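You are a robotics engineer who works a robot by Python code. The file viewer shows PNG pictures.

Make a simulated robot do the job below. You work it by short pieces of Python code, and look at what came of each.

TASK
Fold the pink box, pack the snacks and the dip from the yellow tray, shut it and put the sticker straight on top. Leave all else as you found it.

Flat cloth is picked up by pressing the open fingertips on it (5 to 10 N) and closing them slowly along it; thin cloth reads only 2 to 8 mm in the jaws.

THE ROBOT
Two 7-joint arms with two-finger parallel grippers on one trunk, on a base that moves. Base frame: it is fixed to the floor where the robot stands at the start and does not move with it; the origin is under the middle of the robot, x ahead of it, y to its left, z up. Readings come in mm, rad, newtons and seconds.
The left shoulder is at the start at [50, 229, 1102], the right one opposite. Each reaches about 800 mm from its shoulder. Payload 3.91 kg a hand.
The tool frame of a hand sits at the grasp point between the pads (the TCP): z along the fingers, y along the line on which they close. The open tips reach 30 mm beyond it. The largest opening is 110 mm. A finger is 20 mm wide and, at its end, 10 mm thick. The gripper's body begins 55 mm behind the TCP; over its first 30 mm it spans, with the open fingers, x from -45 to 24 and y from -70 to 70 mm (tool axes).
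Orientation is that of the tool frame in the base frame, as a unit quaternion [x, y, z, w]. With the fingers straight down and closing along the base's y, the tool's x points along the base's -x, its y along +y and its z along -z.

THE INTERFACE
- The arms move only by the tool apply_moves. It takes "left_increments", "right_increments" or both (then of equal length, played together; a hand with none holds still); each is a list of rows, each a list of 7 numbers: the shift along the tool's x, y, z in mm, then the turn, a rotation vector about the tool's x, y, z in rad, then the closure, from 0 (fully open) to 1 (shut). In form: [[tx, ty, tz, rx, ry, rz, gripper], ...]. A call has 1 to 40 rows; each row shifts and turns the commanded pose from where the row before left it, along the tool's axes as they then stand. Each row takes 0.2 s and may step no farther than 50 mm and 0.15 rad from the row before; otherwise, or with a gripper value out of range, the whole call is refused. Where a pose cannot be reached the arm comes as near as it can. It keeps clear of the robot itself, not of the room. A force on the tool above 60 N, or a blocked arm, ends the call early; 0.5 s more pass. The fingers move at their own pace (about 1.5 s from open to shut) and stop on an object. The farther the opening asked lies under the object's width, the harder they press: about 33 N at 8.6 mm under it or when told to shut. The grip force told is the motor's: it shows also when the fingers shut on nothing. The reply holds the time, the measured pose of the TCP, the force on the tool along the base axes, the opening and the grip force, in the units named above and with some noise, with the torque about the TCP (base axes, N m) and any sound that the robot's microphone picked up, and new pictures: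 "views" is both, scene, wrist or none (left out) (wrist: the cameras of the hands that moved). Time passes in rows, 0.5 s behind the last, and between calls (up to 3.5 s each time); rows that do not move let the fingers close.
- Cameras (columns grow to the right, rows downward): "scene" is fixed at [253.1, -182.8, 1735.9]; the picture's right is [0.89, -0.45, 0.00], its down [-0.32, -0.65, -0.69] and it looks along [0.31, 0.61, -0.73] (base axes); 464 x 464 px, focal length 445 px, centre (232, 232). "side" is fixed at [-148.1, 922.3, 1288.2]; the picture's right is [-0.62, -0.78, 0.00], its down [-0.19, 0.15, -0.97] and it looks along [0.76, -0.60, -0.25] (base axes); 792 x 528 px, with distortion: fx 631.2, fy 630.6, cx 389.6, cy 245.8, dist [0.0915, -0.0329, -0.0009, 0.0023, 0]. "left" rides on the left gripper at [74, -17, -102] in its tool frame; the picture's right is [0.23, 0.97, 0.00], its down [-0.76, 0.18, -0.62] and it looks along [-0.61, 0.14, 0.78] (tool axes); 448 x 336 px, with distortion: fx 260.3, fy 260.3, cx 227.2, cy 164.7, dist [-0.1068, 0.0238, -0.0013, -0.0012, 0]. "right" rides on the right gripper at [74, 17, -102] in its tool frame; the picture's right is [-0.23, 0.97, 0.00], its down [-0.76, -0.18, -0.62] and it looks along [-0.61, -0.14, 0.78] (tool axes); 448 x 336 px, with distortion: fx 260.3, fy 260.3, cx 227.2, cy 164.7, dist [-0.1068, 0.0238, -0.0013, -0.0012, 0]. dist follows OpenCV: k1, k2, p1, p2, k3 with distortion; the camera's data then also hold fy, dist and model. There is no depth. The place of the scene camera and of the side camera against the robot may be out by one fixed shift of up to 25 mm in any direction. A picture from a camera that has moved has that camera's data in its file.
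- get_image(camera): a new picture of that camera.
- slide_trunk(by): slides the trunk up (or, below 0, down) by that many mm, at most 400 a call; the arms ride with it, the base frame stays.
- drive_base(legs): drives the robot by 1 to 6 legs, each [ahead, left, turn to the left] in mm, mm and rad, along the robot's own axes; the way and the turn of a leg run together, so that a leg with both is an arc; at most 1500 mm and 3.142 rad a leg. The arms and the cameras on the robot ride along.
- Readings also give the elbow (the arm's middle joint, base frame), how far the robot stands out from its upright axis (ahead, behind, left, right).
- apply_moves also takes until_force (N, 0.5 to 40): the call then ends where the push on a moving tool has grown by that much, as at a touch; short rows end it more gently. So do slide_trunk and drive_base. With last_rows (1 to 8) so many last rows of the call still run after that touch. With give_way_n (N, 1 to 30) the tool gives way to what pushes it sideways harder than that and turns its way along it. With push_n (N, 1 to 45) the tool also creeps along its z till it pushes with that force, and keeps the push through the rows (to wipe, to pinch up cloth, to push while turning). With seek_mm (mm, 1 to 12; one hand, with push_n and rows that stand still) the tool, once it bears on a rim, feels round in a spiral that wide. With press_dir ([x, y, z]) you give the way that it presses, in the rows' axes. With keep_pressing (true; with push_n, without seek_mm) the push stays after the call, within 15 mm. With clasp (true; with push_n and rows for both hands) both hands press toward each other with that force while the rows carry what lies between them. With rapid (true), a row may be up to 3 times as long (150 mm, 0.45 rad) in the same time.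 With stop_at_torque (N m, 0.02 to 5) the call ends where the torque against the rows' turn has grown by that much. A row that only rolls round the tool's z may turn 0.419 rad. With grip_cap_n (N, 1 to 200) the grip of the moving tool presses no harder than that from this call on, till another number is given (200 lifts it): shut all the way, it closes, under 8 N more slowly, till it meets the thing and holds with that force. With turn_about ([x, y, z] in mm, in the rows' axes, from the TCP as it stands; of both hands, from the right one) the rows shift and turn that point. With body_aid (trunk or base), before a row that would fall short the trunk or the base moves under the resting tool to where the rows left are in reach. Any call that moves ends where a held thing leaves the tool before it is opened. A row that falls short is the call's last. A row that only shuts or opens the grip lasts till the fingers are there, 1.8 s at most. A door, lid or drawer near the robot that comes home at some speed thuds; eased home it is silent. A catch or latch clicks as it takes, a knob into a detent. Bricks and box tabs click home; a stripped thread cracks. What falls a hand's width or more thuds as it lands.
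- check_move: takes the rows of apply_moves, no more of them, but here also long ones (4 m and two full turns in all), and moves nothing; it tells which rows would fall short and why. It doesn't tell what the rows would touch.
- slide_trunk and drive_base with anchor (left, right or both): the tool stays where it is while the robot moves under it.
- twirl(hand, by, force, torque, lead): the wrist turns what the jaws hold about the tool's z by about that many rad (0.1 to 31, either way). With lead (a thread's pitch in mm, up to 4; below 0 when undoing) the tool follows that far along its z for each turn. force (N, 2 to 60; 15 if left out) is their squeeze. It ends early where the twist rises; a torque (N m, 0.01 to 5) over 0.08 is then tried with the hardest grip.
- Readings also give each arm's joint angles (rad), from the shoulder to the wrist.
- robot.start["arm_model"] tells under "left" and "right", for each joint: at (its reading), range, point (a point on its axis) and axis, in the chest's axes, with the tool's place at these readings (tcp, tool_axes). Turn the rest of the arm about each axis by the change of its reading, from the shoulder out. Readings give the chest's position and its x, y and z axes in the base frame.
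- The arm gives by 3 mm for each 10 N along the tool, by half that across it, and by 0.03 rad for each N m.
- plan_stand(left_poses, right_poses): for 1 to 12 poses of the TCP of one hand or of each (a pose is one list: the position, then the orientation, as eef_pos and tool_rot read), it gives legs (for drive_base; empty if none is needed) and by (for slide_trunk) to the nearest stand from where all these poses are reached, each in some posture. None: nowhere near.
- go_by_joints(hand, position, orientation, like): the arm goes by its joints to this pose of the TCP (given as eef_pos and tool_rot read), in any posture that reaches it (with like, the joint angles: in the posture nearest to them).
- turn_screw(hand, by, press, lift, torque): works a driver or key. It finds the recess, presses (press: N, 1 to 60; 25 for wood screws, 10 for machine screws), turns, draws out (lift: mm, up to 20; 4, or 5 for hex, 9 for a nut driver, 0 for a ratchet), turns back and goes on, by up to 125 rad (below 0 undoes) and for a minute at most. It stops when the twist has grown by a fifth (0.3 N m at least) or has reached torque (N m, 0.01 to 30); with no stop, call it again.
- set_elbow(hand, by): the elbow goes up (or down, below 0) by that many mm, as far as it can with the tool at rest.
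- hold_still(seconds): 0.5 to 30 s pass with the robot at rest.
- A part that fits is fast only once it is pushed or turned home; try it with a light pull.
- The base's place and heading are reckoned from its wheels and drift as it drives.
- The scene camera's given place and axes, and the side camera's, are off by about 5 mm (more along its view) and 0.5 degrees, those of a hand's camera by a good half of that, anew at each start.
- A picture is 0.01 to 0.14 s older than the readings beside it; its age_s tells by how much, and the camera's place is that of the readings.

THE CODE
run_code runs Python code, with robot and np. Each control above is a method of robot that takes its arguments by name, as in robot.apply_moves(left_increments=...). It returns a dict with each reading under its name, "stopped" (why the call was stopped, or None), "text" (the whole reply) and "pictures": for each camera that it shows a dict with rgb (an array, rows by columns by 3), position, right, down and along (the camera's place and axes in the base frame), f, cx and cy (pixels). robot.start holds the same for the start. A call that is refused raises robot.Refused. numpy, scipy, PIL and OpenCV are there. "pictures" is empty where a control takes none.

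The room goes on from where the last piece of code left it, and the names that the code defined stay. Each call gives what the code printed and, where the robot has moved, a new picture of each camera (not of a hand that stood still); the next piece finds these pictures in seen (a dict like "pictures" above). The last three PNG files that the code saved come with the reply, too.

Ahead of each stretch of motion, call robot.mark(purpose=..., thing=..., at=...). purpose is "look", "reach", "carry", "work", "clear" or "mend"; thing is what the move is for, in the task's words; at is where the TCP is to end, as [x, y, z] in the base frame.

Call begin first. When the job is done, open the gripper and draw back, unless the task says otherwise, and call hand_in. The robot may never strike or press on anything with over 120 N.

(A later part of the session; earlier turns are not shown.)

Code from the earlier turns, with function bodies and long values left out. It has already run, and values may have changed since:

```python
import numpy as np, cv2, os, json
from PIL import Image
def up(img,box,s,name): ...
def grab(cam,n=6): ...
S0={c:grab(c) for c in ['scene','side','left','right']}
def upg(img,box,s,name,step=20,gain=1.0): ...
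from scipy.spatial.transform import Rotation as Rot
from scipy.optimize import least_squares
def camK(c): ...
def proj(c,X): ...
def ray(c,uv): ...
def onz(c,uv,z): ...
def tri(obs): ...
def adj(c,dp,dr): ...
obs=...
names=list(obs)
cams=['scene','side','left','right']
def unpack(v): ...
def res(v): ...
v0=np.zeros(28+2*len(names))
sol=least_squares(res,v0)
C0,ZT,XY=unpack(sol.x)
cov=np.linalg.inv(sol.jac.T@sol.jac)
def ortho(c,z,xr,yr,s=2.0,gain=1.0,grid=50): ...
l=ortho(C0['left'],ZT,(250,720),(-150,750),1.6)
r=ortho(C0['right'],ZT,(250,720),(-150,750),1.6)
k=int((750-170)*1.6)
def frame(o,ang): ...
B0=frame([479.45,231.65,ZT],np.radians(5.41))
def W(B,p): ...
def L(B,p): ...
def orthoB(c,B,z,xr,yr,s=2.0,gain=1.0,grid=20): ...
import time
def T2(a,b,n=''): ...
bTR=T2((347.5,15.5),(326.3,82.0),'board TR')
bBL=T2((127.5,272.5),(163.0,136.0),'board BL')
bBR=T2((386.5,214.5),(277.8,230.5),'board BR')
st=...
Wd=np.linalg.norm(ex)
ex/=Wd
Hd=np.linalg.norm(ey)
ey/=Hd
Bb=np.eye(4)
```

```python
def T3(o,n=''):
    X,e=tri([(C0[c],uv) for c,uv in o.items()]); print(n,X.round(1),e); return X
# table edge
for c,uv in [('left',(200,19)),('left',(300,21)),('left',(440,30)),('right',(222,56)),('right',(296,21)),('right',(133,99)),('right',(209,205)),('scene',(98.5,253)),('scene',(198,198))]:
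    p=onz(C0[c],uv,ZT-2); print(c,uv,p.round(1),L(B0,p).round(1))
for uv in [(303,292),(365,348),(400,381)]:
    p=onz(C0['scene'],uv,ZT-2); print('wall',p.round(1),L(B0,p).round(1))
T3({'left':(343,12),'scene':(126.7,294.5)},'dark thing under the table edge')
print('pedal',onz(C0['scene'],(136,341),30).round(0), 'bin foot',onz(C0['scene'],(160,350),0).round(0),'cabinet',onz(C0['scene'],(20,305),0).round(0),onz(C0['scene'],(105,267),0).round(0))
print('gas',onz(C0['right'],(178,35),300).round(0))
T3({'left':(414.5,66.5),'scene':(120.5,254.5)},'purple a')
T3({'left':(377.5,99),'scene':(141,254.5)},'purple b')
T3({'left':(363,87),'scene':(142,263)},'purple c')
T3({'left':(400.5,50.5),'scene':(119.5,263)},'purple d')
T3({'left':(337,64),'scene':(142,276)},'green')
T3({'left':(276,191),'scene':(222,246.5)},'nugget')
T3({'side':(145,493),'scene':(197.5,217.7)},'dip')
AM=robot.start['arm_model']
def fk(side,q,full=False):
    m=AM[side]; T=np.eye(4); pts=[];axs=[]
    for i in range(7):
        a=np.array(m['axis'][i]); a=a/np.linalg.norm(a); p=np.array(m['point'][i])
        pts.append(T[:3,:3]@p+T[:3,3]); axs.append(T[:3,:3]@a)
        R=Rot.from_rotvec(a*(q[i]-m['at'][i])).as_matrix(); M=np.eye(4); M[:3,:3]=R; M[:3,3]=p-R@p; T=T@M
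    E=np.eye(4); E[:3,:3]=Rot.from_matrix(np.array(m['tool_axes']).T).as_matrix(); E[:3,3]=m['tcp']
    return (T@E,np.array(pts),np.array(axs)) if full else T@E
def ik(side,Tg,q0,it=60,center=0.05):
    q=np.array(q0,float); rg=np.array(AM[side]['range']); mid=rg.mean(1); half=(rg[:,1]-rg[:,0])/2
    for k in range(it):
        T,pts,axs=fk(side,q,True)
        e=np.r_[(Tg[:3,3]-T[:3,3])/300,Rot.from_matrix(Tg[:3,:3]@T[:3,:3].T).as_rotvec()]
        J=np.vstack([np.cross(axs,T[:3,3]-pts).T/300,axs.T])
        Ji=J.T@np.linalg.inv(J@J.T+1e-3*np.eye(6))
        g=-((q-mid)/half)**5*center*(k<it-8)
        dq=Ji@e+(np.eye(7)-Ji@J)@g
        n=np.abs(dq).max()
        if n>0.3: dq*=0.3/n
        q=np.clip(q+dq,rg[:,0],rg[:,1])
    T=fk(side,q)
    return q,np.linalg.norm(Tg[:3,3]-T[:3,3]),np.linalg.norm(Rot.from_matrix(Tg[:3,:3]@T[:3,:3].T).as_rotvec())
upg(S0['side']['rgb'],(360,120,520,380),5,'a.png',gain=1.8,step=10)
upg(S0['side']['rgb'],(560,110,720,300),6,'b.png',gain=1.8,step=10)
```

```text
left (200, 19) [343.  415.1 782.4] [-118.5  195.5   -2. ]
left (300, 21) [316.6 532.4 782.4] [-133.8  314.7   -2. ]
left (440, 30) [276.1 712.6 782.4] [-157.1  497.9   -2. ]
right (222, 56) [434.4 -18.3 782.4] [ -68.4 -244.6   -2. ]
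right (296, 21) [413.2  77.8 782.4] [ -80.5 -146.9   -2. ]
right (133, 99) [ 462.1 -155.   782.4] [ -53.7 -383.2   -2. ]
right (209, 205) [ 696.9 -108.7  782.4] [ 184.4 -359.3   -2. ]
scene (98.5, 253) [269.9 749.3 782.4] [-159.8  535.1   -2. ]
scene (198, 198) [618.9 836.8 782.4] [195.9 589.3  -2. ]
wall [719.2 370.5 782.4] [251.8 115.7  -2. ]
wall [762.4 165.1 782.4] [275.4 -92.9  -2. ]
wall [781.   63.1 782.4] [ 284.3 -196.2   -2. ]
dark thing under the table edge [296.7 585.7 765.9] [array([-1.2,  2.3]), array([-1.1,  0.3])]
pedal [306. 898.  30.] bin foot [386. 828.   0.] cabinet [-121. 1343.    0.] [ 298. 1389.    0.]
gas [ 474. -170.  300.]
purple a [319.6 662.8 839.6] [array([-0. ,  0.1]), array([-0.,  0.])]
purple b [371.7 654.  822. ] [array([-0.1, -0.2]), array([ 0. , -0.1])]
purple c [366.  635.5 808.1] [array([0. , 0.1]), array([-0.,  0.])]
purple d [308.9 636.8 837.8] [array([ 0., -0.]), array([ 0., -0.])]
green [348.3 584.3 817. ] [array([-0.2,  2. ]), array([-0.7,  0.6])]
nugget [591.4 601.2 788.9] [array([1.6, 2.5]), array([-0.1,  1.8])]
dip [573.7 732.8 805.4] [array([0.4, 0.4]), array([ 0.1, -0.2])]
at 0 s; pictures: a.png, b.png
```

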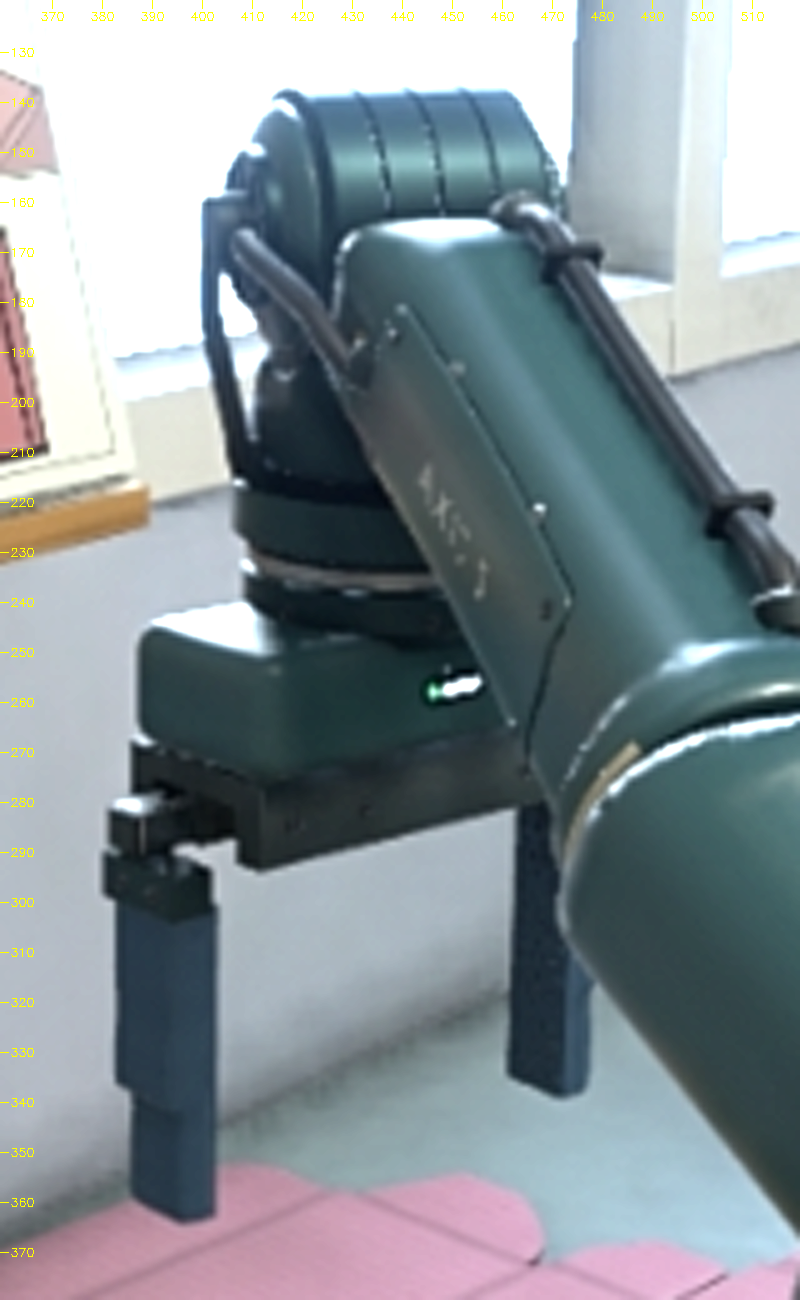

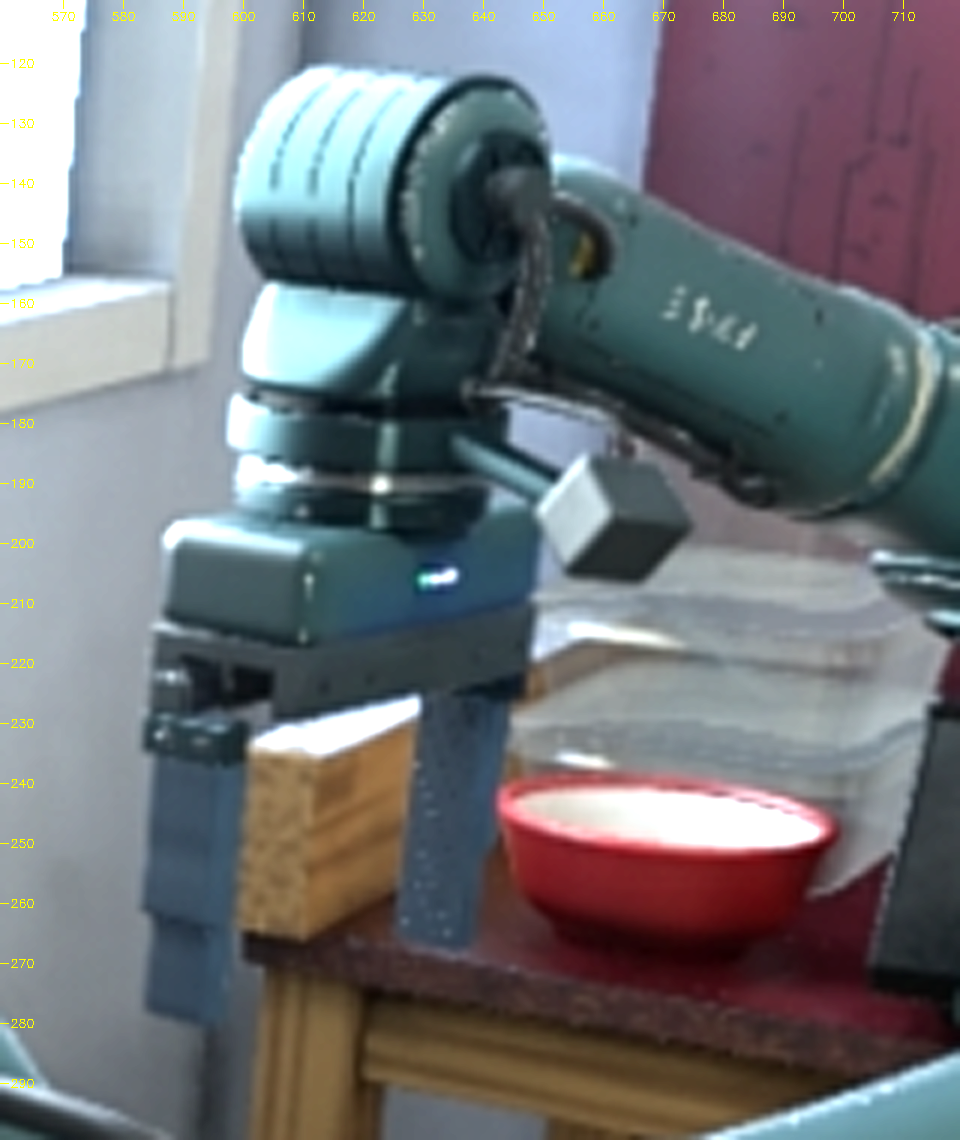

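```python
def Tm(p,q):
    T=np.eye(4); T[:3,:3]=Rot.from_quat(q).as_matrix(); T[:3,3]=p; return T
def rotab(p,a,deg):
    a=np.array(a,float); a/=np.linalg.norm(a); p=np.array(p,float)
    R=Rot.from_rotvec(a*np.radians(deg)).as_matrix(); M=np.eye(4); M[:3,:3]=R; M[:3,3]=p-R@p; return M
def tr(p):
    M=np.eye(4); M[:3,3]=p; return M
def handboxes(side,op):
    h=op/2; s=-1 if side=='left' else 1
    b=[]
    for g in(1,-1):
        b.append(((-10,10),sorted((g*h,g*(h+10))),(6,30)))
        b.append(((-10,10),sorted((g*h,g*(h+13))),(-45,6)))
        b.append(((-12,12),sorted((g*h,g*(h+15))),(-55,-45)))
    b.append(((-24,24),(-62,62),(-108,-55)))
    b.append(((-38,38),(-38,38),(-150,-108)))
    b.append(((-42,42),(-42,42),(-230,-150)))
    b.append(((62,104),(s*17-18,s*17+18),(-135,-95)))
    return b
def boxedges(b):
    xs,ys,zs=b; V=np.array([[x,y,z] for x in xs for y in ys for z in zs],float)
    return [(V[i],V[j]) for i in range(8) for j in range(i+1,8) if bin(i^j).count('1')==1]
# box model: z=0 is the blank's top face, hinges at z=-1
HZ=-1.0
def panels(a):
    g=lambda k:a.get(k,0.); P={}
    I=np.eye(4)
    P['base']=(I,[(-49.5,-103),(49.5,-103),(49.5,103),(-49.5,103)])
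    F=rotab((-49.5,0,HZ),(0,1,0),g('F')); Bk=rotab((49.5,0,HZ),(0,-1,0),g('B'))
    P['F']=(F,[(-49.5,-100),(-104.5,-100),(-104.5,-10),(-97.5,-7),(-94.5,0),(-97.5,7),(-104.5,10),(-104.5,100),(-49.5,100)])
    P['B']=(Bk,[(49.5,-100),(104.5,-100),(104.5,100),(49.5,100)])
    Ld=Bk@rotab((104.5,0,HZ),(0,-1,0),g('Lid')); P['Lid']=(Ld,[(104.5,-92),(200,-92),(200,92),(104.5,92)])
    Tk=Ld@rotab((200,0,HZ),(0,-1,0),g('T')); P['T']=(Tk,[(200,-88),(230,-87),(244,-81),(250,-67),(250,67),(244,81),(230,87),(200,88)])
    for n,s in(('L',1),('R',-1)):
        ear=[(52.5,100),(52.5,141),(56,145.5),(87,145.5),(101.5,120),(102.5,100)]
        P['eF'+n]=(F@rotab((0,s*100,HZ),(s,0,0),g('eF'+n)),[(-x,s*y) for x,y in ear])
        P['eB'+n]=(Bk@rotab((0,s*100,HZ),(s,0,0),g('eB'+n)),[(x,s*y) for x,y in ear])
        P['w'+n]=(Ld@rotab((0,s*92,HZ),(s,0,0),g('w'+n)),[(x,s*y) for x,y in[(105.5,92),(110,109),(120,121),(132,131),(145,138.5),(177,138.5),(194,92)]])
        O=rotab((0,s*103,HZ),(s,0,0),g('o'+n)); P['o'+n]=(O,[(-51,s*103),(51,s*103),(51,s*158),(-51,s*158)])
        Sp=O@rotab((0,s*158,HZ),(s,0,0),g('s'+n)); P['s'+n]=(Sp,[(-47,s*158),(47,s*158),(47,s*164.5),(-47,s*164.5)])
        In=Sp@rotab((0,s*164.5,HZ),(s,0,0),g('i'+n)); P['i'+n]=(In,[(x,s*y) for x,y in[(-47,164.5),(47,164.5),(44,218.5),(9,218.5),(8,221),(-8,221),(-9,218.5),(-44,218.5)]])
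        P['slot'+n]=(I,[(-11,s*94.5),(11,s*94.5),(11,s*99),(-11,s*99)])
    return {k:W(T,[(x,y,0) for x,y in poly]) for k,(T,poly) in P.items()}
def draw(c,segs,box=None,s=3,gain=1.0,step=20):
    img=c['rgb']
    if box is None: box=(0,0,img.shape[1],img.shape[0])
    x0,y0,x1,y1=box
    im=cv2.resize(img[y0:y1,x0:x1],None,fx=s,fy=s,interpolation=cv2.INTER_CUBIC)
    im=np.clip(im*float(gain),0,255).astype(np.uint8).copy()
    K,D,R,p=camK(c)
    for a,b,col in segs:
        X=np.linspace(a,b,12); Y=(X-p)@R.T
        ok=(Y[:,2]>5)&((Y[:,0]**2+Y[:,1]**2)<1.8*Y[:,2]**2)
        if ok.sum()<2: continue
        uv=((proj(c,X[ok])-[x0,y0]+0.5)*s-0.5)
        cv2.polylines(im,[np.round(uv*8).astype(np.int32)],False,col,1,cv2.LINE_AA,3)
    if step:
      for x in range((x0//step+1)*step,x1,step):
        X=int((x-x0+0.5)*s); cv2.line(im,(X,0),(X,8),(255,255,0),1); cv2.putText(im,str(x),(X-12,20),0,0.4,(255,255,0),1)
      for y in range((y0//step+1)*step,y1,step):
        Y=int((y-y0+0.5)*s); cv2.line(im,(0,Y),(8,Y),(255,255,0),1); cv2.putText(im,str(y),(10,Y+4),0,0.4,(255,255,0),1)
    return im
def boxsegs(B,a,col=(0,255,0),only=None):
    out=[]
    for k,V in panels(a).items():
        if only and k not in only: continue
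        V=W(B,V); out+=[(V[i],V[(i+1)%len(V)],col) for i in range(len(V))]
    return out
def handsegs(side,T,op,col=(255,255,0)):
    return [(W(T,a),W(T,b),col) for bx in handboxes(side,op) for a,b in boxedges(bx)]
def save(im,n): Image.fromarray(im).save(n)
st0=robot.start
TL=Tm(st0['left_eef_pos'],st0['left_tool_rot']); TR=Tm(st0['right_eef_pos'],st0['right_tool_rot'])
sg=boxsegs(B0,{})+handsegs('left',TL,110)+handsegs('right',TR,110)
save(draw(C0['side'],sg,(330,110,700,490),3.5,1.6),'a.png')
save(draw(C0['left'],sg,None,3),'b.png')
save(draw(C0['scene'],sg,(90,160,380,464),4,1.6),'c.png')
```

```text
at 0 s; pictures: a.png, b.png, c.png
```

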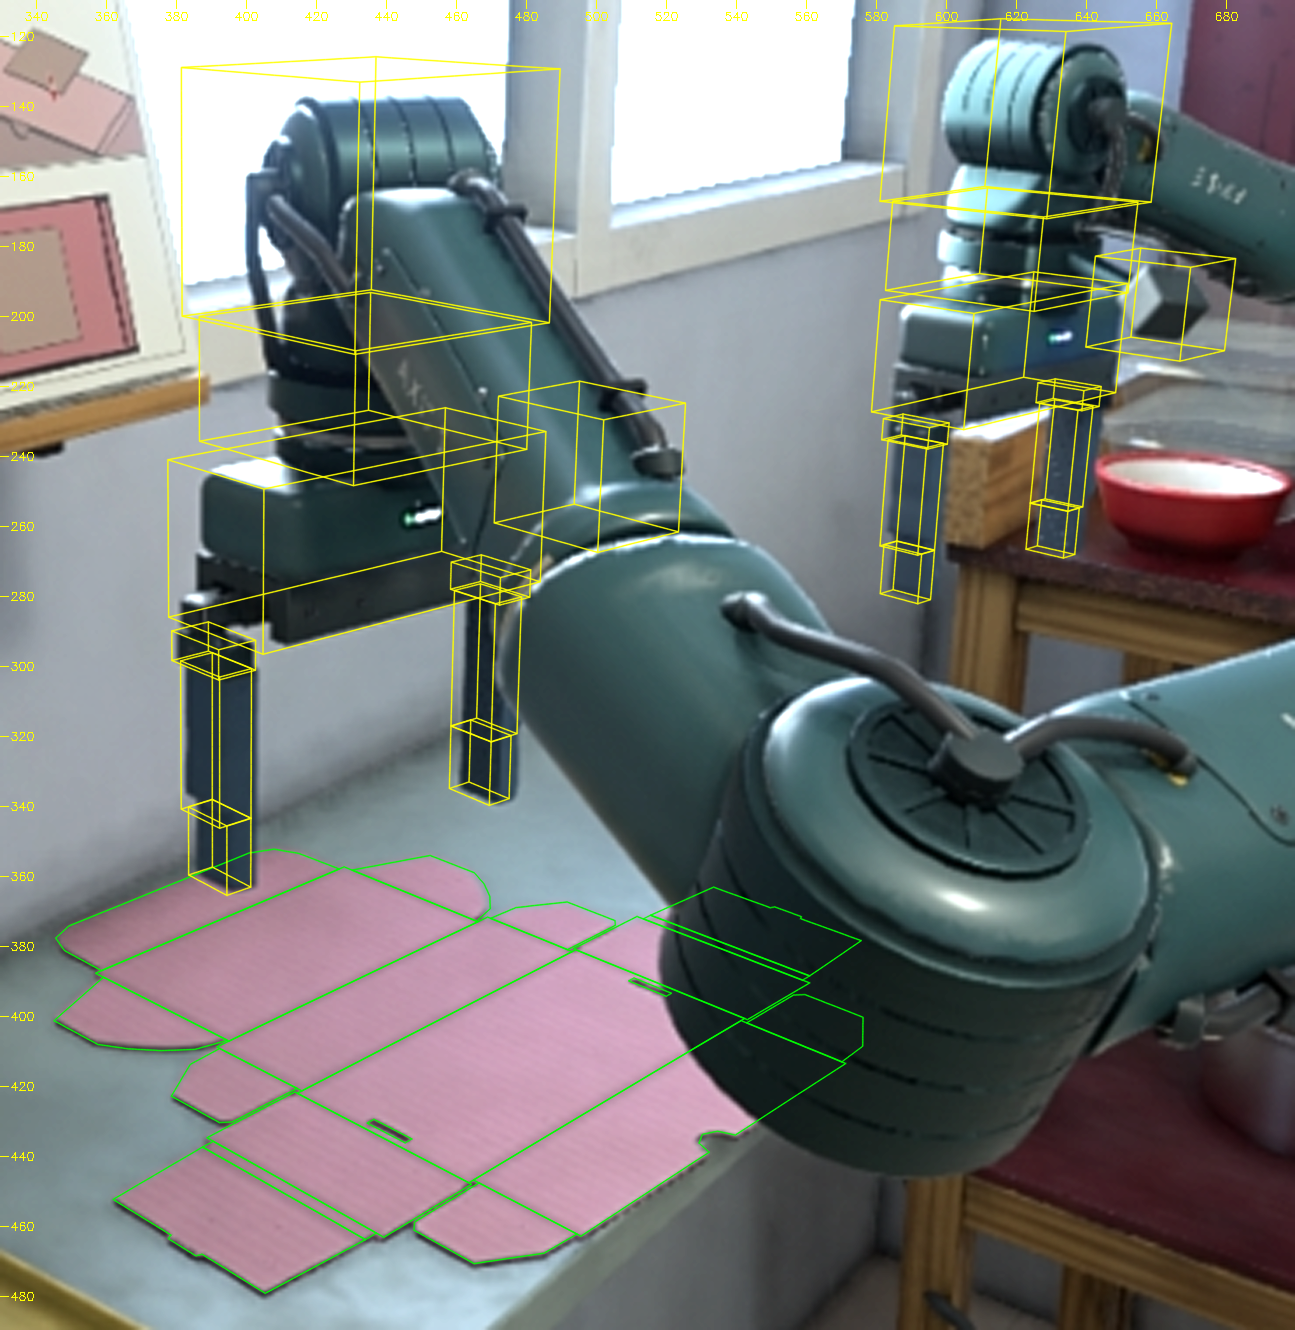

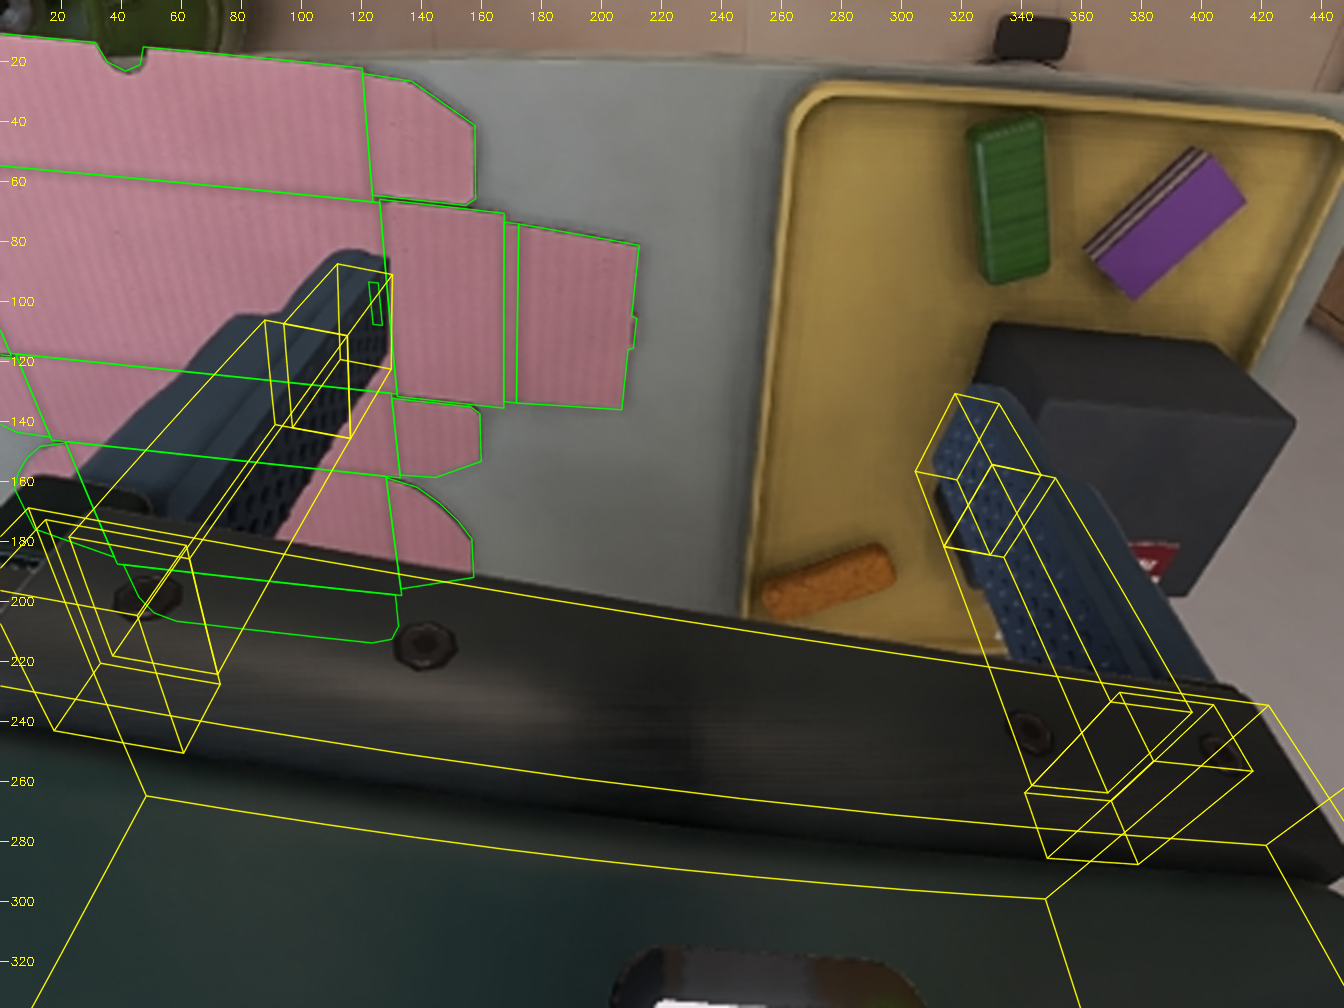

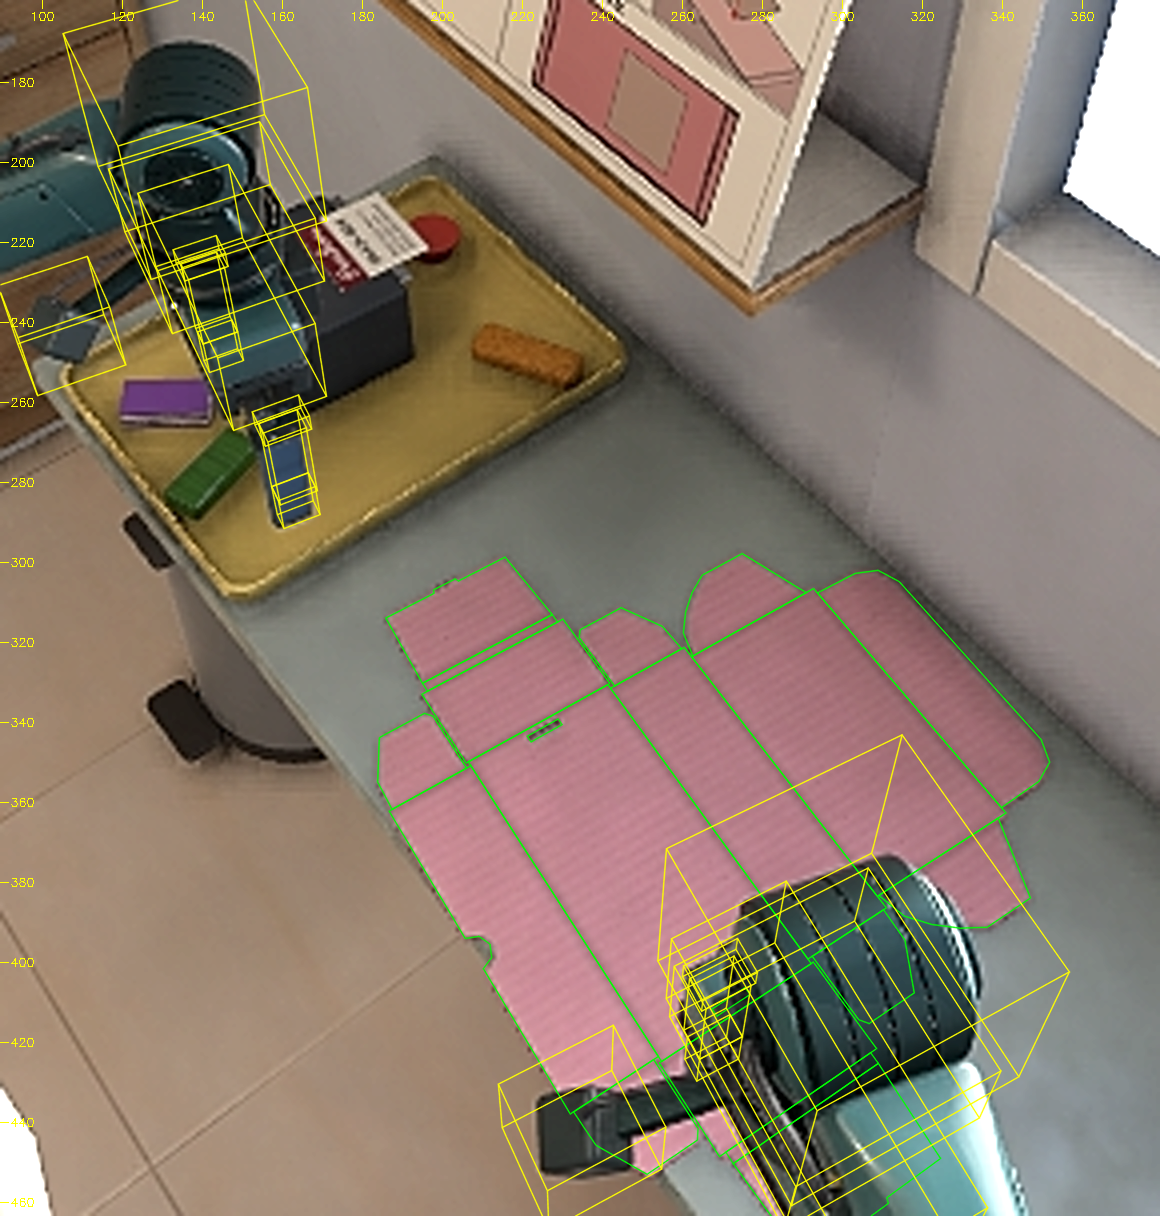

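```python
def crop(img,box,s,gain=1,step=5):
    return draw({'rgb':img,**{k:v for k,v in C0['left'].items() if k!='rgb'}},[],box,s,gain,step)
a=np.hstack([crop(S0['left']['rgb'],(90,70,150,135),10,1.8,10),crop(S0['left']['rgb'],(300,115,360,180),10,1.8,10)])
b=np.hstack([crop(S0['right']['rgb'],(100,115,160,180),10,1.3,10),crop(S0['right']['rgb'],(310,70,370,135),10,1.3,10)])
save(np.vstack([a,b]),'a.png')
a=np.hstack([crop(S0['side']['rgb'],(375,325,415,370),12,2.2,5),crop(S0['side']['rgb'],(450,305,490,350),12,2.2,5),crop(S0['side']['rgb'],(575,245,615,290),12,1.8,5)])
b=np.hstack([crop(S0['side']['rgb'],(612,235,652,280),12,1.8,5),crop(S0['scene']['rgb'],(142,255,182,300),12,1.8,5),crop(S0['scene']['rgb'],(142,255,182,300),12,1.8,5)*0])
save(np.vstack([a,b]),'b.png')
```

```text
at 0 s; pictures: a.png, b.png
```

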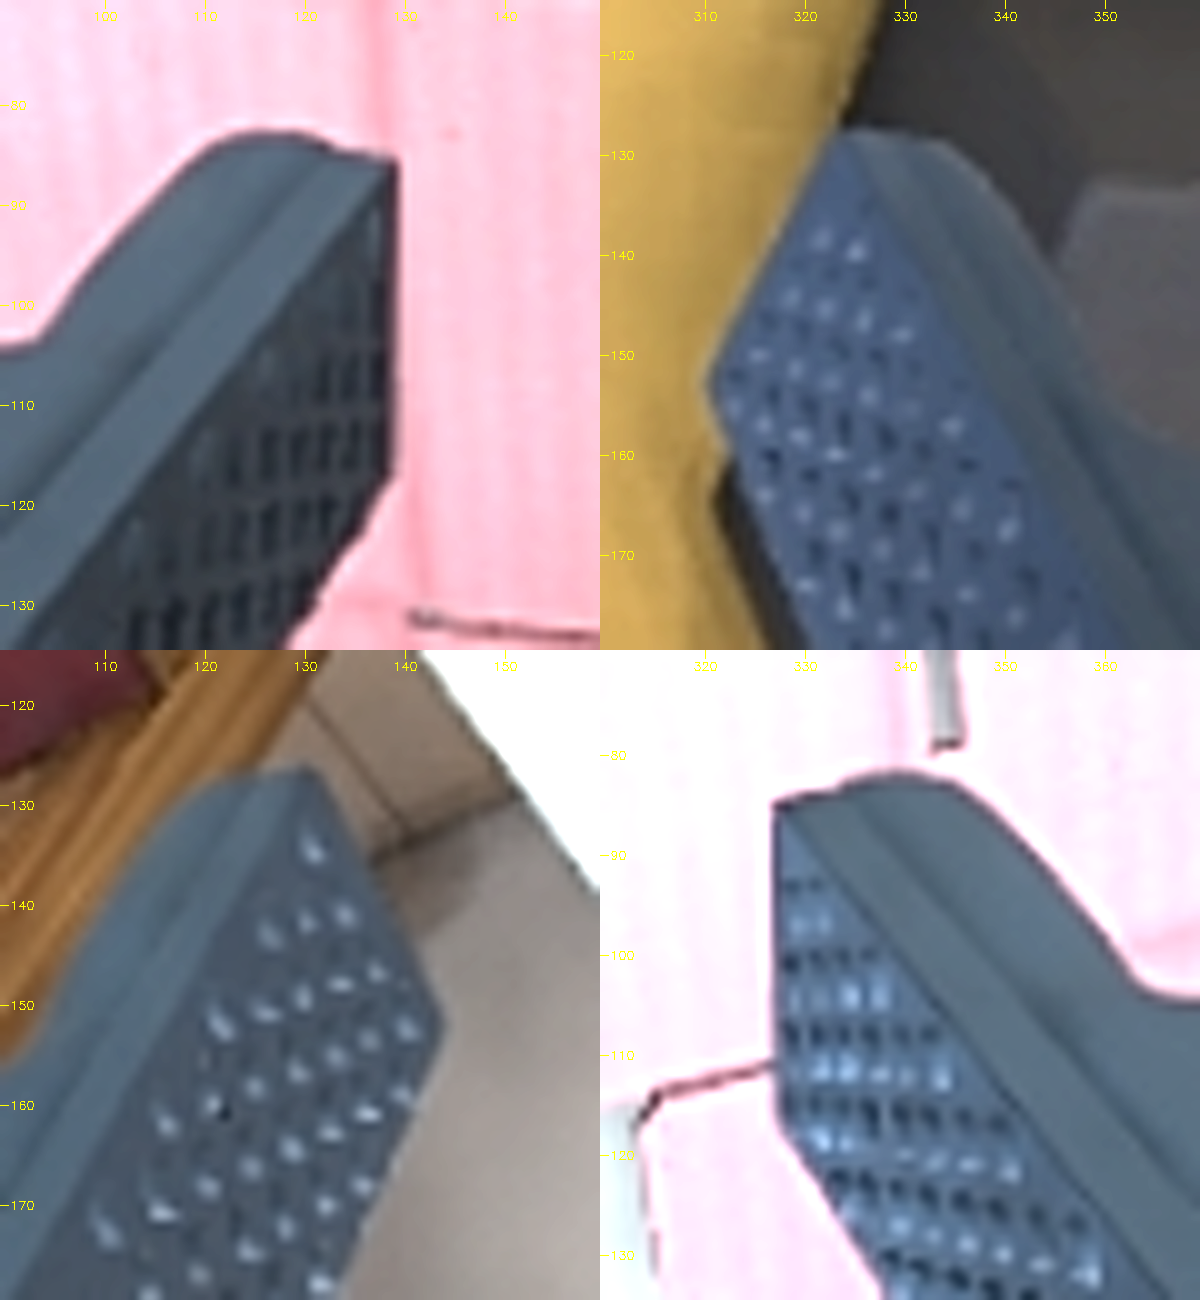

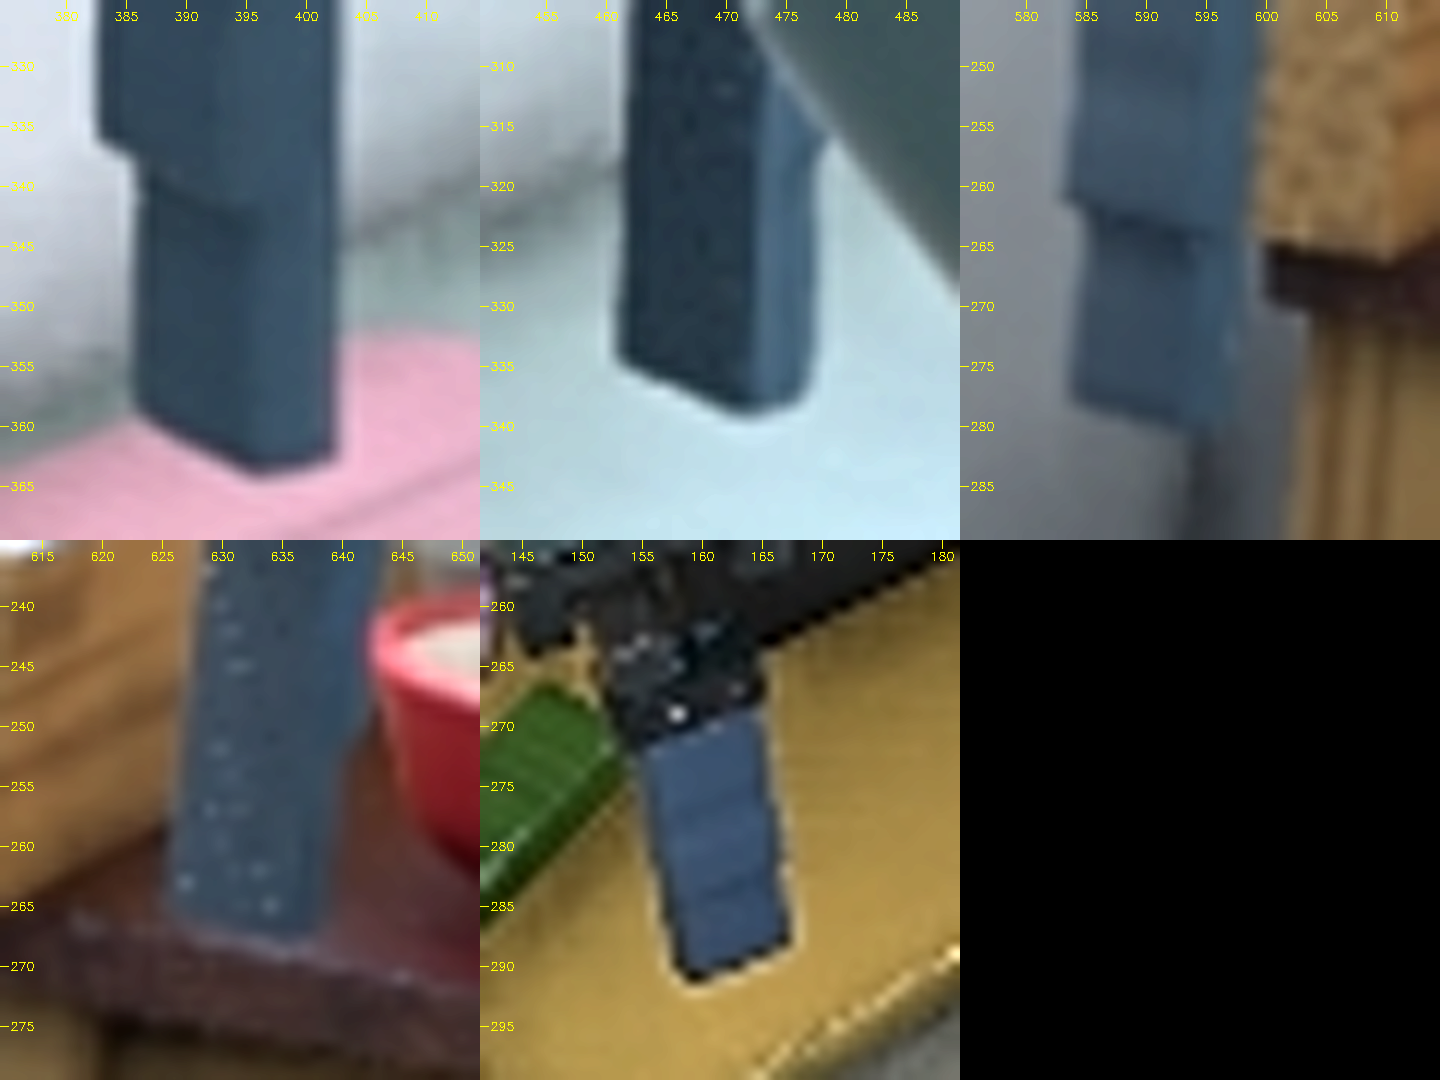

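```python
r=robot.get_image(camera='left'); print([k for k in r.keys()])
def ori(z,x):
    z=np.array(z,float); z/=np.linalg.norm(z); x=np.array(x,float); x-=z*(x@z); x/=np.linalg.norm(x)
    return np.stack([x,np.cross(z,x),z],1)
def pose(p,z,x,tip=0):
    T=np.eye(4); T[:3,:3]=ori(z,x); T[:3,3]=np.array(p,float)-tip*T[:3,2]; return T
def interp(A,Bm,t):
    T=np.eye(4); rv=Rot.from_matrix(A[:3,:3].T@Bm[:3,:3]).as_rotvec()
    T[:3,:3]=A[:3,:3]@Rot.from_rotvec(rv*t).as_matrix(); T[:3,3]=A[:3,3]*(1-t)+Bm[:3,3]*t; return T
def chestT(x,y,h,z=1102.4): return frame([x,y,z],h)
def track(side,Ts,q0,Cs,verbose=True,names=None,n=6):
    q=np.array(q0); Ci=np.linalg.inv(Cs); prev=Cs@fk(side,q); out=[]
    for i,T in enumerate(Ts):
        worst=0
        for t in np.linspace(0,1,n+1)[1:]:
            q,ep,er=ik(side,Ci@interp(prev,T,t),q,it=20); worst=max(worst,ep+er*300)
        prev=T; _,pts,_=fk(side,q,True); out.append((q.copy(),worst))
        if verbose: print(i,q.round(2),'err %.1f'%worst,'elbow',pts[3].round(0),'wrist',pts[5].round(0))
    return out
qR=np.array(st0['right_joint angles']); qL=np.array(st0['left_joint angles'])
for (bx,by,bh,bz) in [(-40,230,8,1102),(-60,260,8,1050),(-20,260,10,1102)]:
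  for sx in(-1,1):
    print('base',bx,by,bh,bz,'cam',sx)
    Cs=chestT(bx,by,np.radians(bh),bz)
    B1=B0@tr([-76,0,0])
    G=pose([-27.5,0,-1],[1,0,0],[0,sx,0],30)
    Ts=[B1@tr([-20,0,60])@rotab((-100,0,0),(0,1,0),45)@G,B1@G]+[B1@tr([-60*f/130,0,0])@rotab((49.5,0,-1),(0,1,0),f)@G for f in(45,90,110,130)]
    track('right',Ts,qR,Cs)
```

```text
['stopped', 'text', 'taken', 'pictures']
base -40 230 8 1102 cam -1
0 [ 1.74  0.07 -2.35  2.31 -2.53  1.53 -2.15] err 0.0 elbow [ 358. -236.   40.] wrist [ 214.  -57. -154.]
1 [ 1.4  -0.25 -2.57  1.91 -2.86  2.01 -1.88] err 136.1 elbow [ 340. -141.  -68.] wrist [ 181.   -9. -286.]
2 [ 1.95  0.14 -2.32  2.29 -2.41  1.35 -2.26] err 64.1 elbow [ 343. -258.  100.] wrist [ 258.  -59. -109.]
3 [ 1.65  0.45 -1.74  1.72 -1.52  1.43 -3.  ] err 120.6 elbow [ 338. -345.   19.] wrist [446. -68. -22.]
4 [ 1.34  0.29 -1.32  1.27 -1.54  1.86 -3.  ] err 202.0 elbow [ 345. -300.  -65.] wrist [539. -72. -39.]
5 [ 1.34 -0.01 -1.29  0.51 -1.48  2.01 -3.  ] err 334.2 elbow [ 353. -207.  -67.] wrist [624. -81. -95.]
base -40 230 8 1102 cam 1
0 [ 1.31  0.37 -2.    2.31 -2.79  1.78  0.52] err 0.0 elbow [ 333. -324.  -85.] wrist [ 214.  -57. -154.]
1 [ 1.4  -0.25 -2.57  1.91 -2.86  2.01  1.26] err 136.1 elbow [ 340. -141.  -68.] wrist [ 181.   -9. -286.]
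2 [ 1.87  0.2  -2.26  2.29 -2.43  1.41  0.81] err 64.1 elbow [ 347. -276.   80.] wrist [ 258.  -59. -109.]
3 [ 1.74  0.43 -1.86  1.72 -1.44  1.34 -0.27] err 0.0 elbow [ 337. -340.   45.] wrist [447. -68. -22.]
4 [ 1.62  0.3  -1.78  1.27 -1.18  1.59 -0.59] err 0.0 elbow [ 352. -302.   10.] wrist [539. -72. -40.]
5 [ 1.49  0.01 -1.83  0.58 -0.99  1.94 -0.94] err 0.0 elbow [ 359. -214.  -31.] wrist [619. -75. -91.]
base -60 260 8 1050 cam -1
0 [ 1.87  0.29 -2.28  2.43 -2.49  1.49 -2.31] err 0.0 elbow [ 342. -304.   76.] wrist [ 230.  -90. -102.]
1 [ 1.59 -0.18 -2.57  2.11 -2.86  2.01 -1.84] err 132.7 elbow [ 354. -164.  -12.] wrist [ 196.  -45. -238.]
2 [ 2.13  0.31 -2.32  2.36 -2.33  1.24 -2.4 ] err 51.4 elbow [ 312. -309.  147.] wrist [273. -92. -57.]
3 [ 1.65  0.53 -1.57  1.7  -1.5   1.6  -3.  ] err 148.6 elbow [ 327. -368.   21.] wrist [ 462. -100.   30.]
4 [ 1.39  0.33 -1.22  1.24 -1.54  1.99 -3.  ] err 216.6 elbow [ 346. -312.  -47.] wrist [ 554. -104.   12.]
5 [ 1.45 -0.02 -1.32  0.32 -1.42  2.01 -3.  ] err 398.1 elbow [ 358. -203.  -32.] wrist [ 648. -124.  -48.]
base -60 260 8 1050 cam 1
0 [ 1.41  0.54 -1.88  2.43 -2.69  1.76  0.41] err 0.0 elbow [ 321. -371.  -52.] wrist [ 230.  -90. -102.]
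1 [ 1.59 -0.18 -2.57  2.11 -2.86  2.01  1.3 ] err 132.7 elbow [ 354. -164.  -12.] wrist [ 196.  -45. -238.]
2 [ 2.03  0.39 -2.23  2.36 -2.35  1.33  0.65] err 51.4 elbow [ 318. -331.  120.] wrist [273. -92. -57.]
3 [ 1.85  0.51 -1.83  1.7  -1.35  1.42 -0.38] err 0.0 elbow [ 321. -362.   71.] wrist [ 462. -100.   30.]
4 [ 1.73  0.35 -1.8   1.24 -1.1   1.67 -0.67] err 0.0 elbow [ 345. -317.   43.] wrist [ 555. -104.   12.]
5 [ 1.6   0.05 -1.92  0.55 -0.9   2.01 -1.  ] err 6.7 elbow [ 361. -225.    1.] wrist [ 635. -108.  -39.]
base -20 260 10 1102 cam -1
0 [ 1.73  0.11 -2.43  2.44 -2.59  1.62 -2.04] err 0.0 elbow [ 358. -251.   34.] wrist [ 187.  -91. -154.]
1 [ 1.37 -0.23 -2.57  2.03 -2.86  2.01 -1.79] err 214.6 elbow [ 340. -148.  -78.] wrist [ 148.  -27. -275.]
2 [ 1.96  0.21 -2.39  2.43 -2.47  1.42 -2.17] err 140.3 elbow [ 339. -280.  101.] wrist [ 230.  -94. -109.]
3 [ 1.71  0.59 -1.8   1.89 -1.51  1.39 -3.  ] err 104.5 elbow [ 316. -387.   32.] wrist [ 419. -109.  -22.]
4 [ 1.28  0.46 -1.27  1.49 -1.53  1.88 -3.  ] err 178.5 elbow [ 326. -350.  -77.] wrist [ 511. -117.  -39.]
5 [ 1.24  0.24 -1.21  0.92 -1.44  2.01 -3.  ] err 276.6 elbow [ 341. -286.  -92.] wrist [ 597. -127.  -95.]
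base -20 260 10 1102 cam 1
0 [ 1.31  0.45 -2.09  2.44 -2.85  1.84  0.6 ] err 0.0 elbow [ 325. -348.  -83.] wrist [ 187.  -91. -154.]
1 [ 1.37 -0.23 -2.57  2.03 -2.86  2.01  1.35] err 214.6 elbow [ 340. -148.  -78.] wrist [ 148.  -27. -275.]
2 [ 1.9   0.26 -2.34  2.43 -2.49  1.47  0.91] err 140.3 elbow [ 341. -296.   85.] wrist [ 230.  -94. -109.]
3 [ 1.78  0.58 -1.89  1.89 -1.47  1.32 -0.21] err 0.0 elbow [ 316. -382.   50.] wrist [ 419. -109.  -22.]
4 [ 1.63  0.48 -1.79  1.49 -1.19  1.56 -0.52] err 0.0 elbow [ 334. -354.   14.] wrist [ 511. -117.  -40.]
5 [ 1.53  0.27 -1.84  0.97 -0.96  1.83 -0.8 ] err 0.0 elbow [ 354. -292.  -18.] wrist [ 591. -123.  -91.]
at 0 s; pictures: none, as the robot has not moved
```

```python
rng=np.random.default_rng(0)
def margin(side,q):
    rg=np.array(AM[side]['range']); return np.minimum(q-rg[:,0],rg[:,1]-q).min()
def multi(side,T,Cs,n=10):
    rg=np.array(AM[side]['range']); best=[]
    for i in range(n):
        q0=np.array([rng.uniform(-0.5,1.5),rng.uniform(0,1.3),rng.uniform(-1.5,1.5),1.5,rng.uniform(-2,2),rng.uniform(-1.5,1.5),rng.uniform(-2,2)])
        q,ep,er=ik(side,np.linalg.inv(Cs)@T,q0,it=70,center=0.15)
        if ep+300*er<1: best.append((margin(side,q),q))
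    best.sort(key=lambda a:-a[0]); return best
t0=time.time()
for (bx,by,bh,bz) in [(-40,230,8,1102),(-100,230,8,1102),(-100,200,8,1000),(-100,120,8,1000)]:
  for sx in(-1,1):
    Cs=chestT(bx,by,np.radians(bh),bz)
    B1=B0@tr([-76,0,0]); G=pose([-27.5,0,-1],[1,0,0],[0,sx,0],30)
    b=multi('right',B1@G,Cs,8)
    print('base',bx,by,bh,bz,'cam',sx,len(b))
    seenq=[]
    for m,q in b:
        if any(np.abs(q-s).max()<0.6 for s in seenq): continue
        seenq.append(q)
        Ts=[B1@G]+[B1@tr([-110*f/130,0,0])@rotab((49.5,0,-1),(0,1,0),f)@G for f in(30,60,90,110,130)]
        o=track('right',Ts,q,Cs,False,n=3)
        print('  ',q.round(2),'->',o[-1][0].round(2),'margin',np.round([margin('right',a) for a,e in o],2),'err',np.round([e for a,e in o]),'elbow',fk('right',q,True)[1][3].round(0))
print(time.time()-t0)
```

```text
base -40 230 8 1102 cam -1 3
   [ 0.02  0.38 -1.12  1.89 -1.4  -1.19  0.02] -> [ 1.07 -0.4   0.99  1.55 -1.81 -2.01 -2.2 ] margin [0.62 0.22 0.   0.   0.   0.  ] err [  0.   0.  10. 293. 488. 529.] elbow [  64. -327. -294.]
   [-0.6  -0.36 -0.31  1.89  0.4   0.27 -2.43] -> [ 1.07 -0.4   0.99  1.55 -1.81 -2.01 -2.2 ] margin [0.02 0.09 0.05 0.   0.   0.  ] err [  0.  87.   0. 293. 488. 529.] elbow [ -95. -113. -249.]
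base -40 230 8 1102 cam 1 7
   [-0.01  0.37 -1.09  1.89  1.72  1.16  0.01] -> [ 1.07 -0.4   0.99  1.56  1.33  2.01 -2.2 ] margin [0.62 0.22 0.05 0.   0.   0.  ] err [  0.   0.   0. 296. 489. 530.] elbow [  56. -324. -296.]
   [-0.44 -0.04 -0.55  1.89  1.24  0.55  0.08] -> [ 1.07 -0.4   0.99  1.56  1.33  2.01 -2.2 ] margin [0.44 0.22 0.   0.   0.   0.  ] err [  0.   0.   0. 296. 489. 530.] elbow [ -68. -205. -287.]
   [-0.54 -0.23 -0.4   1.89 -2.28 -0.36 -2.81] -> [ 1.46  0.22 -1.7   1.04 -1.05  1.84 -0.67] margin [0.17 0.   0.05 0.26 0.3  0.17] err [  0. 278. 485.   0.   0.   0.] elbow [ -89. -150. -266.]
   [-0.58 -0.31 -0.35  1.89  0.6   0.3   0.54] -> [ 1.07 -0.4   0.99  1.55 -1.81 -2.01  0.95] margin [0.15 0.03 0.04 0.   0.   0.  ] err [  0. 133.   0. 293. 489. 528.] elbow [ -94. -127. -256.]
base -100 230 8 1102 cam -1 4
   [ 0.26  0.42 -1.21  1.8  -1.21 -1.23  0.07] -> [ 1.42 -0.03 -1.58  0.44  1.87 -2.01 -0.99] margin [0.72 0.34 0.   0.04 0.13 0.  ] err [ 0.  0.  6. 49.  0. 12.] elbow [ 131. -337. -280.]
base -100 230 8 1102 cam 1 5
   [ 0.    0.28 -0.88  1.8   1.75  0.95 -0.01] -> [ 1.45 -0.4   1.72  0.47  1.48  2.01 -1.51] margin [0.66 0.32 0.06 0.   0.   0.  ] err [  0.   0.   0. 206. 350. 366.] elbow [  63. -298. -303.]
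   [-0.38 -0.33 -0.27  1.8   0.82  0.23  0.35] -> [ 1.44 -0.4   1.69  0.47 -1.64 -2.01  1.63] margin [0.13 0.11 0.08 0.   0.   0.  ] err [  0. 132.   0. 200. 344. 362.] elbow [ -41. -122. -277.]
base -100 200 8 1000 cam -1 5
   [ 0.29  0.31 -1.1   2.03 -1.06 -1.27 -0.31] -> [ 1.67 -0.39  2.24  0.23 -2.02 -2.01 -1.27] margin [0.48 0.27 0.   0.   0.   0.  ] err [  0.   0. 100. 425. 552. 560.] elbow [ 144. -305. -286.]
   [-0.15 -0.06 -0.66  2.03  1.88  0.73  2.56] -> [ 1.67 -0.39  2.27  0.24  1.1   2.01  1.87] margin [0.34 0.11 0.   0.   0.   0.  ] err [  0.   0. 101. 434. 554. 561.] elbow [  20. -199. -308.]
base -100 200 8 1000 cam 1 2
   [ 0.1   0.19 -0.91  2.03  1.99  1.07 -0.42] -> [ 1.67 -0.39  2.27  0.24  1.1   2.01 -1.27] margin [0.48 0.23 0.   0.   0.   0.  ] err [  0.   0. 101. 433. 554. 561.] elbow [  93. -272. -305.]
   [ 1.19  0.32 -2.    2.03 -0.49 -1.91 -2.83] -> [ 1.55 -0.19 -1.27  0.15  1.75 -2.01 -3.  ] margin [0.09 0.23 0.   0.   0.   0.  ] err [  0.   0.   3. 142. 213. 392.] elbow [ 325. -310. -119.]
base -100 120 8 1000 cam -1 6
   [ 0.39  0.07 -1.19  1.8  -1.09 -1.34 -0.3 ] -> [ 1.58 -0.22 -1.43  0.38  1.89 -2.   -0.78] margin [0.46 0.2  0.   0.   0.03 0.  ] err [  0.   0.  72. 169.   0.  64.] elbow [ 175. -234. -285.]
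   [ 0.05 -0.13 -0.87  1.8   1.79  0.95  2.69] -> [ 1.61 -0.32  0.89  0.03  2.6   1.98  2.14] margin [0.27 0.02 0.   0.   0.   0.  ] err [  0.   0.  75. 248. 274. 226.] elbow [  78. -173. -304.]
base -100 120 8 1000 cam 1 5
   [ 0.08 -0.11 -0.9   1.8  -1.32 -0.99  2.7 ] -> [ 1.58 -0.22 -1.42  0.38  1.89 -2.    2.36] margin [0.3  0.06 0.   0.   0.02 0.  ] err [  0.   0.  72. 168.   2.  64.] elbow [  87. -181. -305.]
   [ 0.05 -0.13 -0.87  1.8   1.79  0.95 -0.45] -> [ 1.6  -0.33  0.87  0.03  2.61  1.97 -1.01] margin [0.31 0.06 0.   0.   0.   0.  ] err [  0.   0.  75. 248. 274. 224.] elbow [  78. -173. -304.]
   [ 1.28  0.03 -2.05  1.8  -0.27 -1.94 -2.74] -> [ 1.58 -0.35 -1.21  0.11  1.7  -2.01 -3.  ] margin [0.06 0.26 0.   0.   0.   0.  ] err [  0.   0.   0. 142. 228. 336.] elbow [ 344. -221.  -99.]
   [ 1.73 -0.35 -2.47  1.8  -2.71  1.89  1.04] -> [ 1.64 -0.22 -1.72  0.38 -0.93  1.96 -0.81] margin [0.06 0.33 0.53 0.47 0.19 0.05] err [ 0.  0.  0.  0.  0. 66.] elbow [ 336. -112.   30.]
8.891882419586182
at 0 s; pictures: none, as the robot has not moved
```

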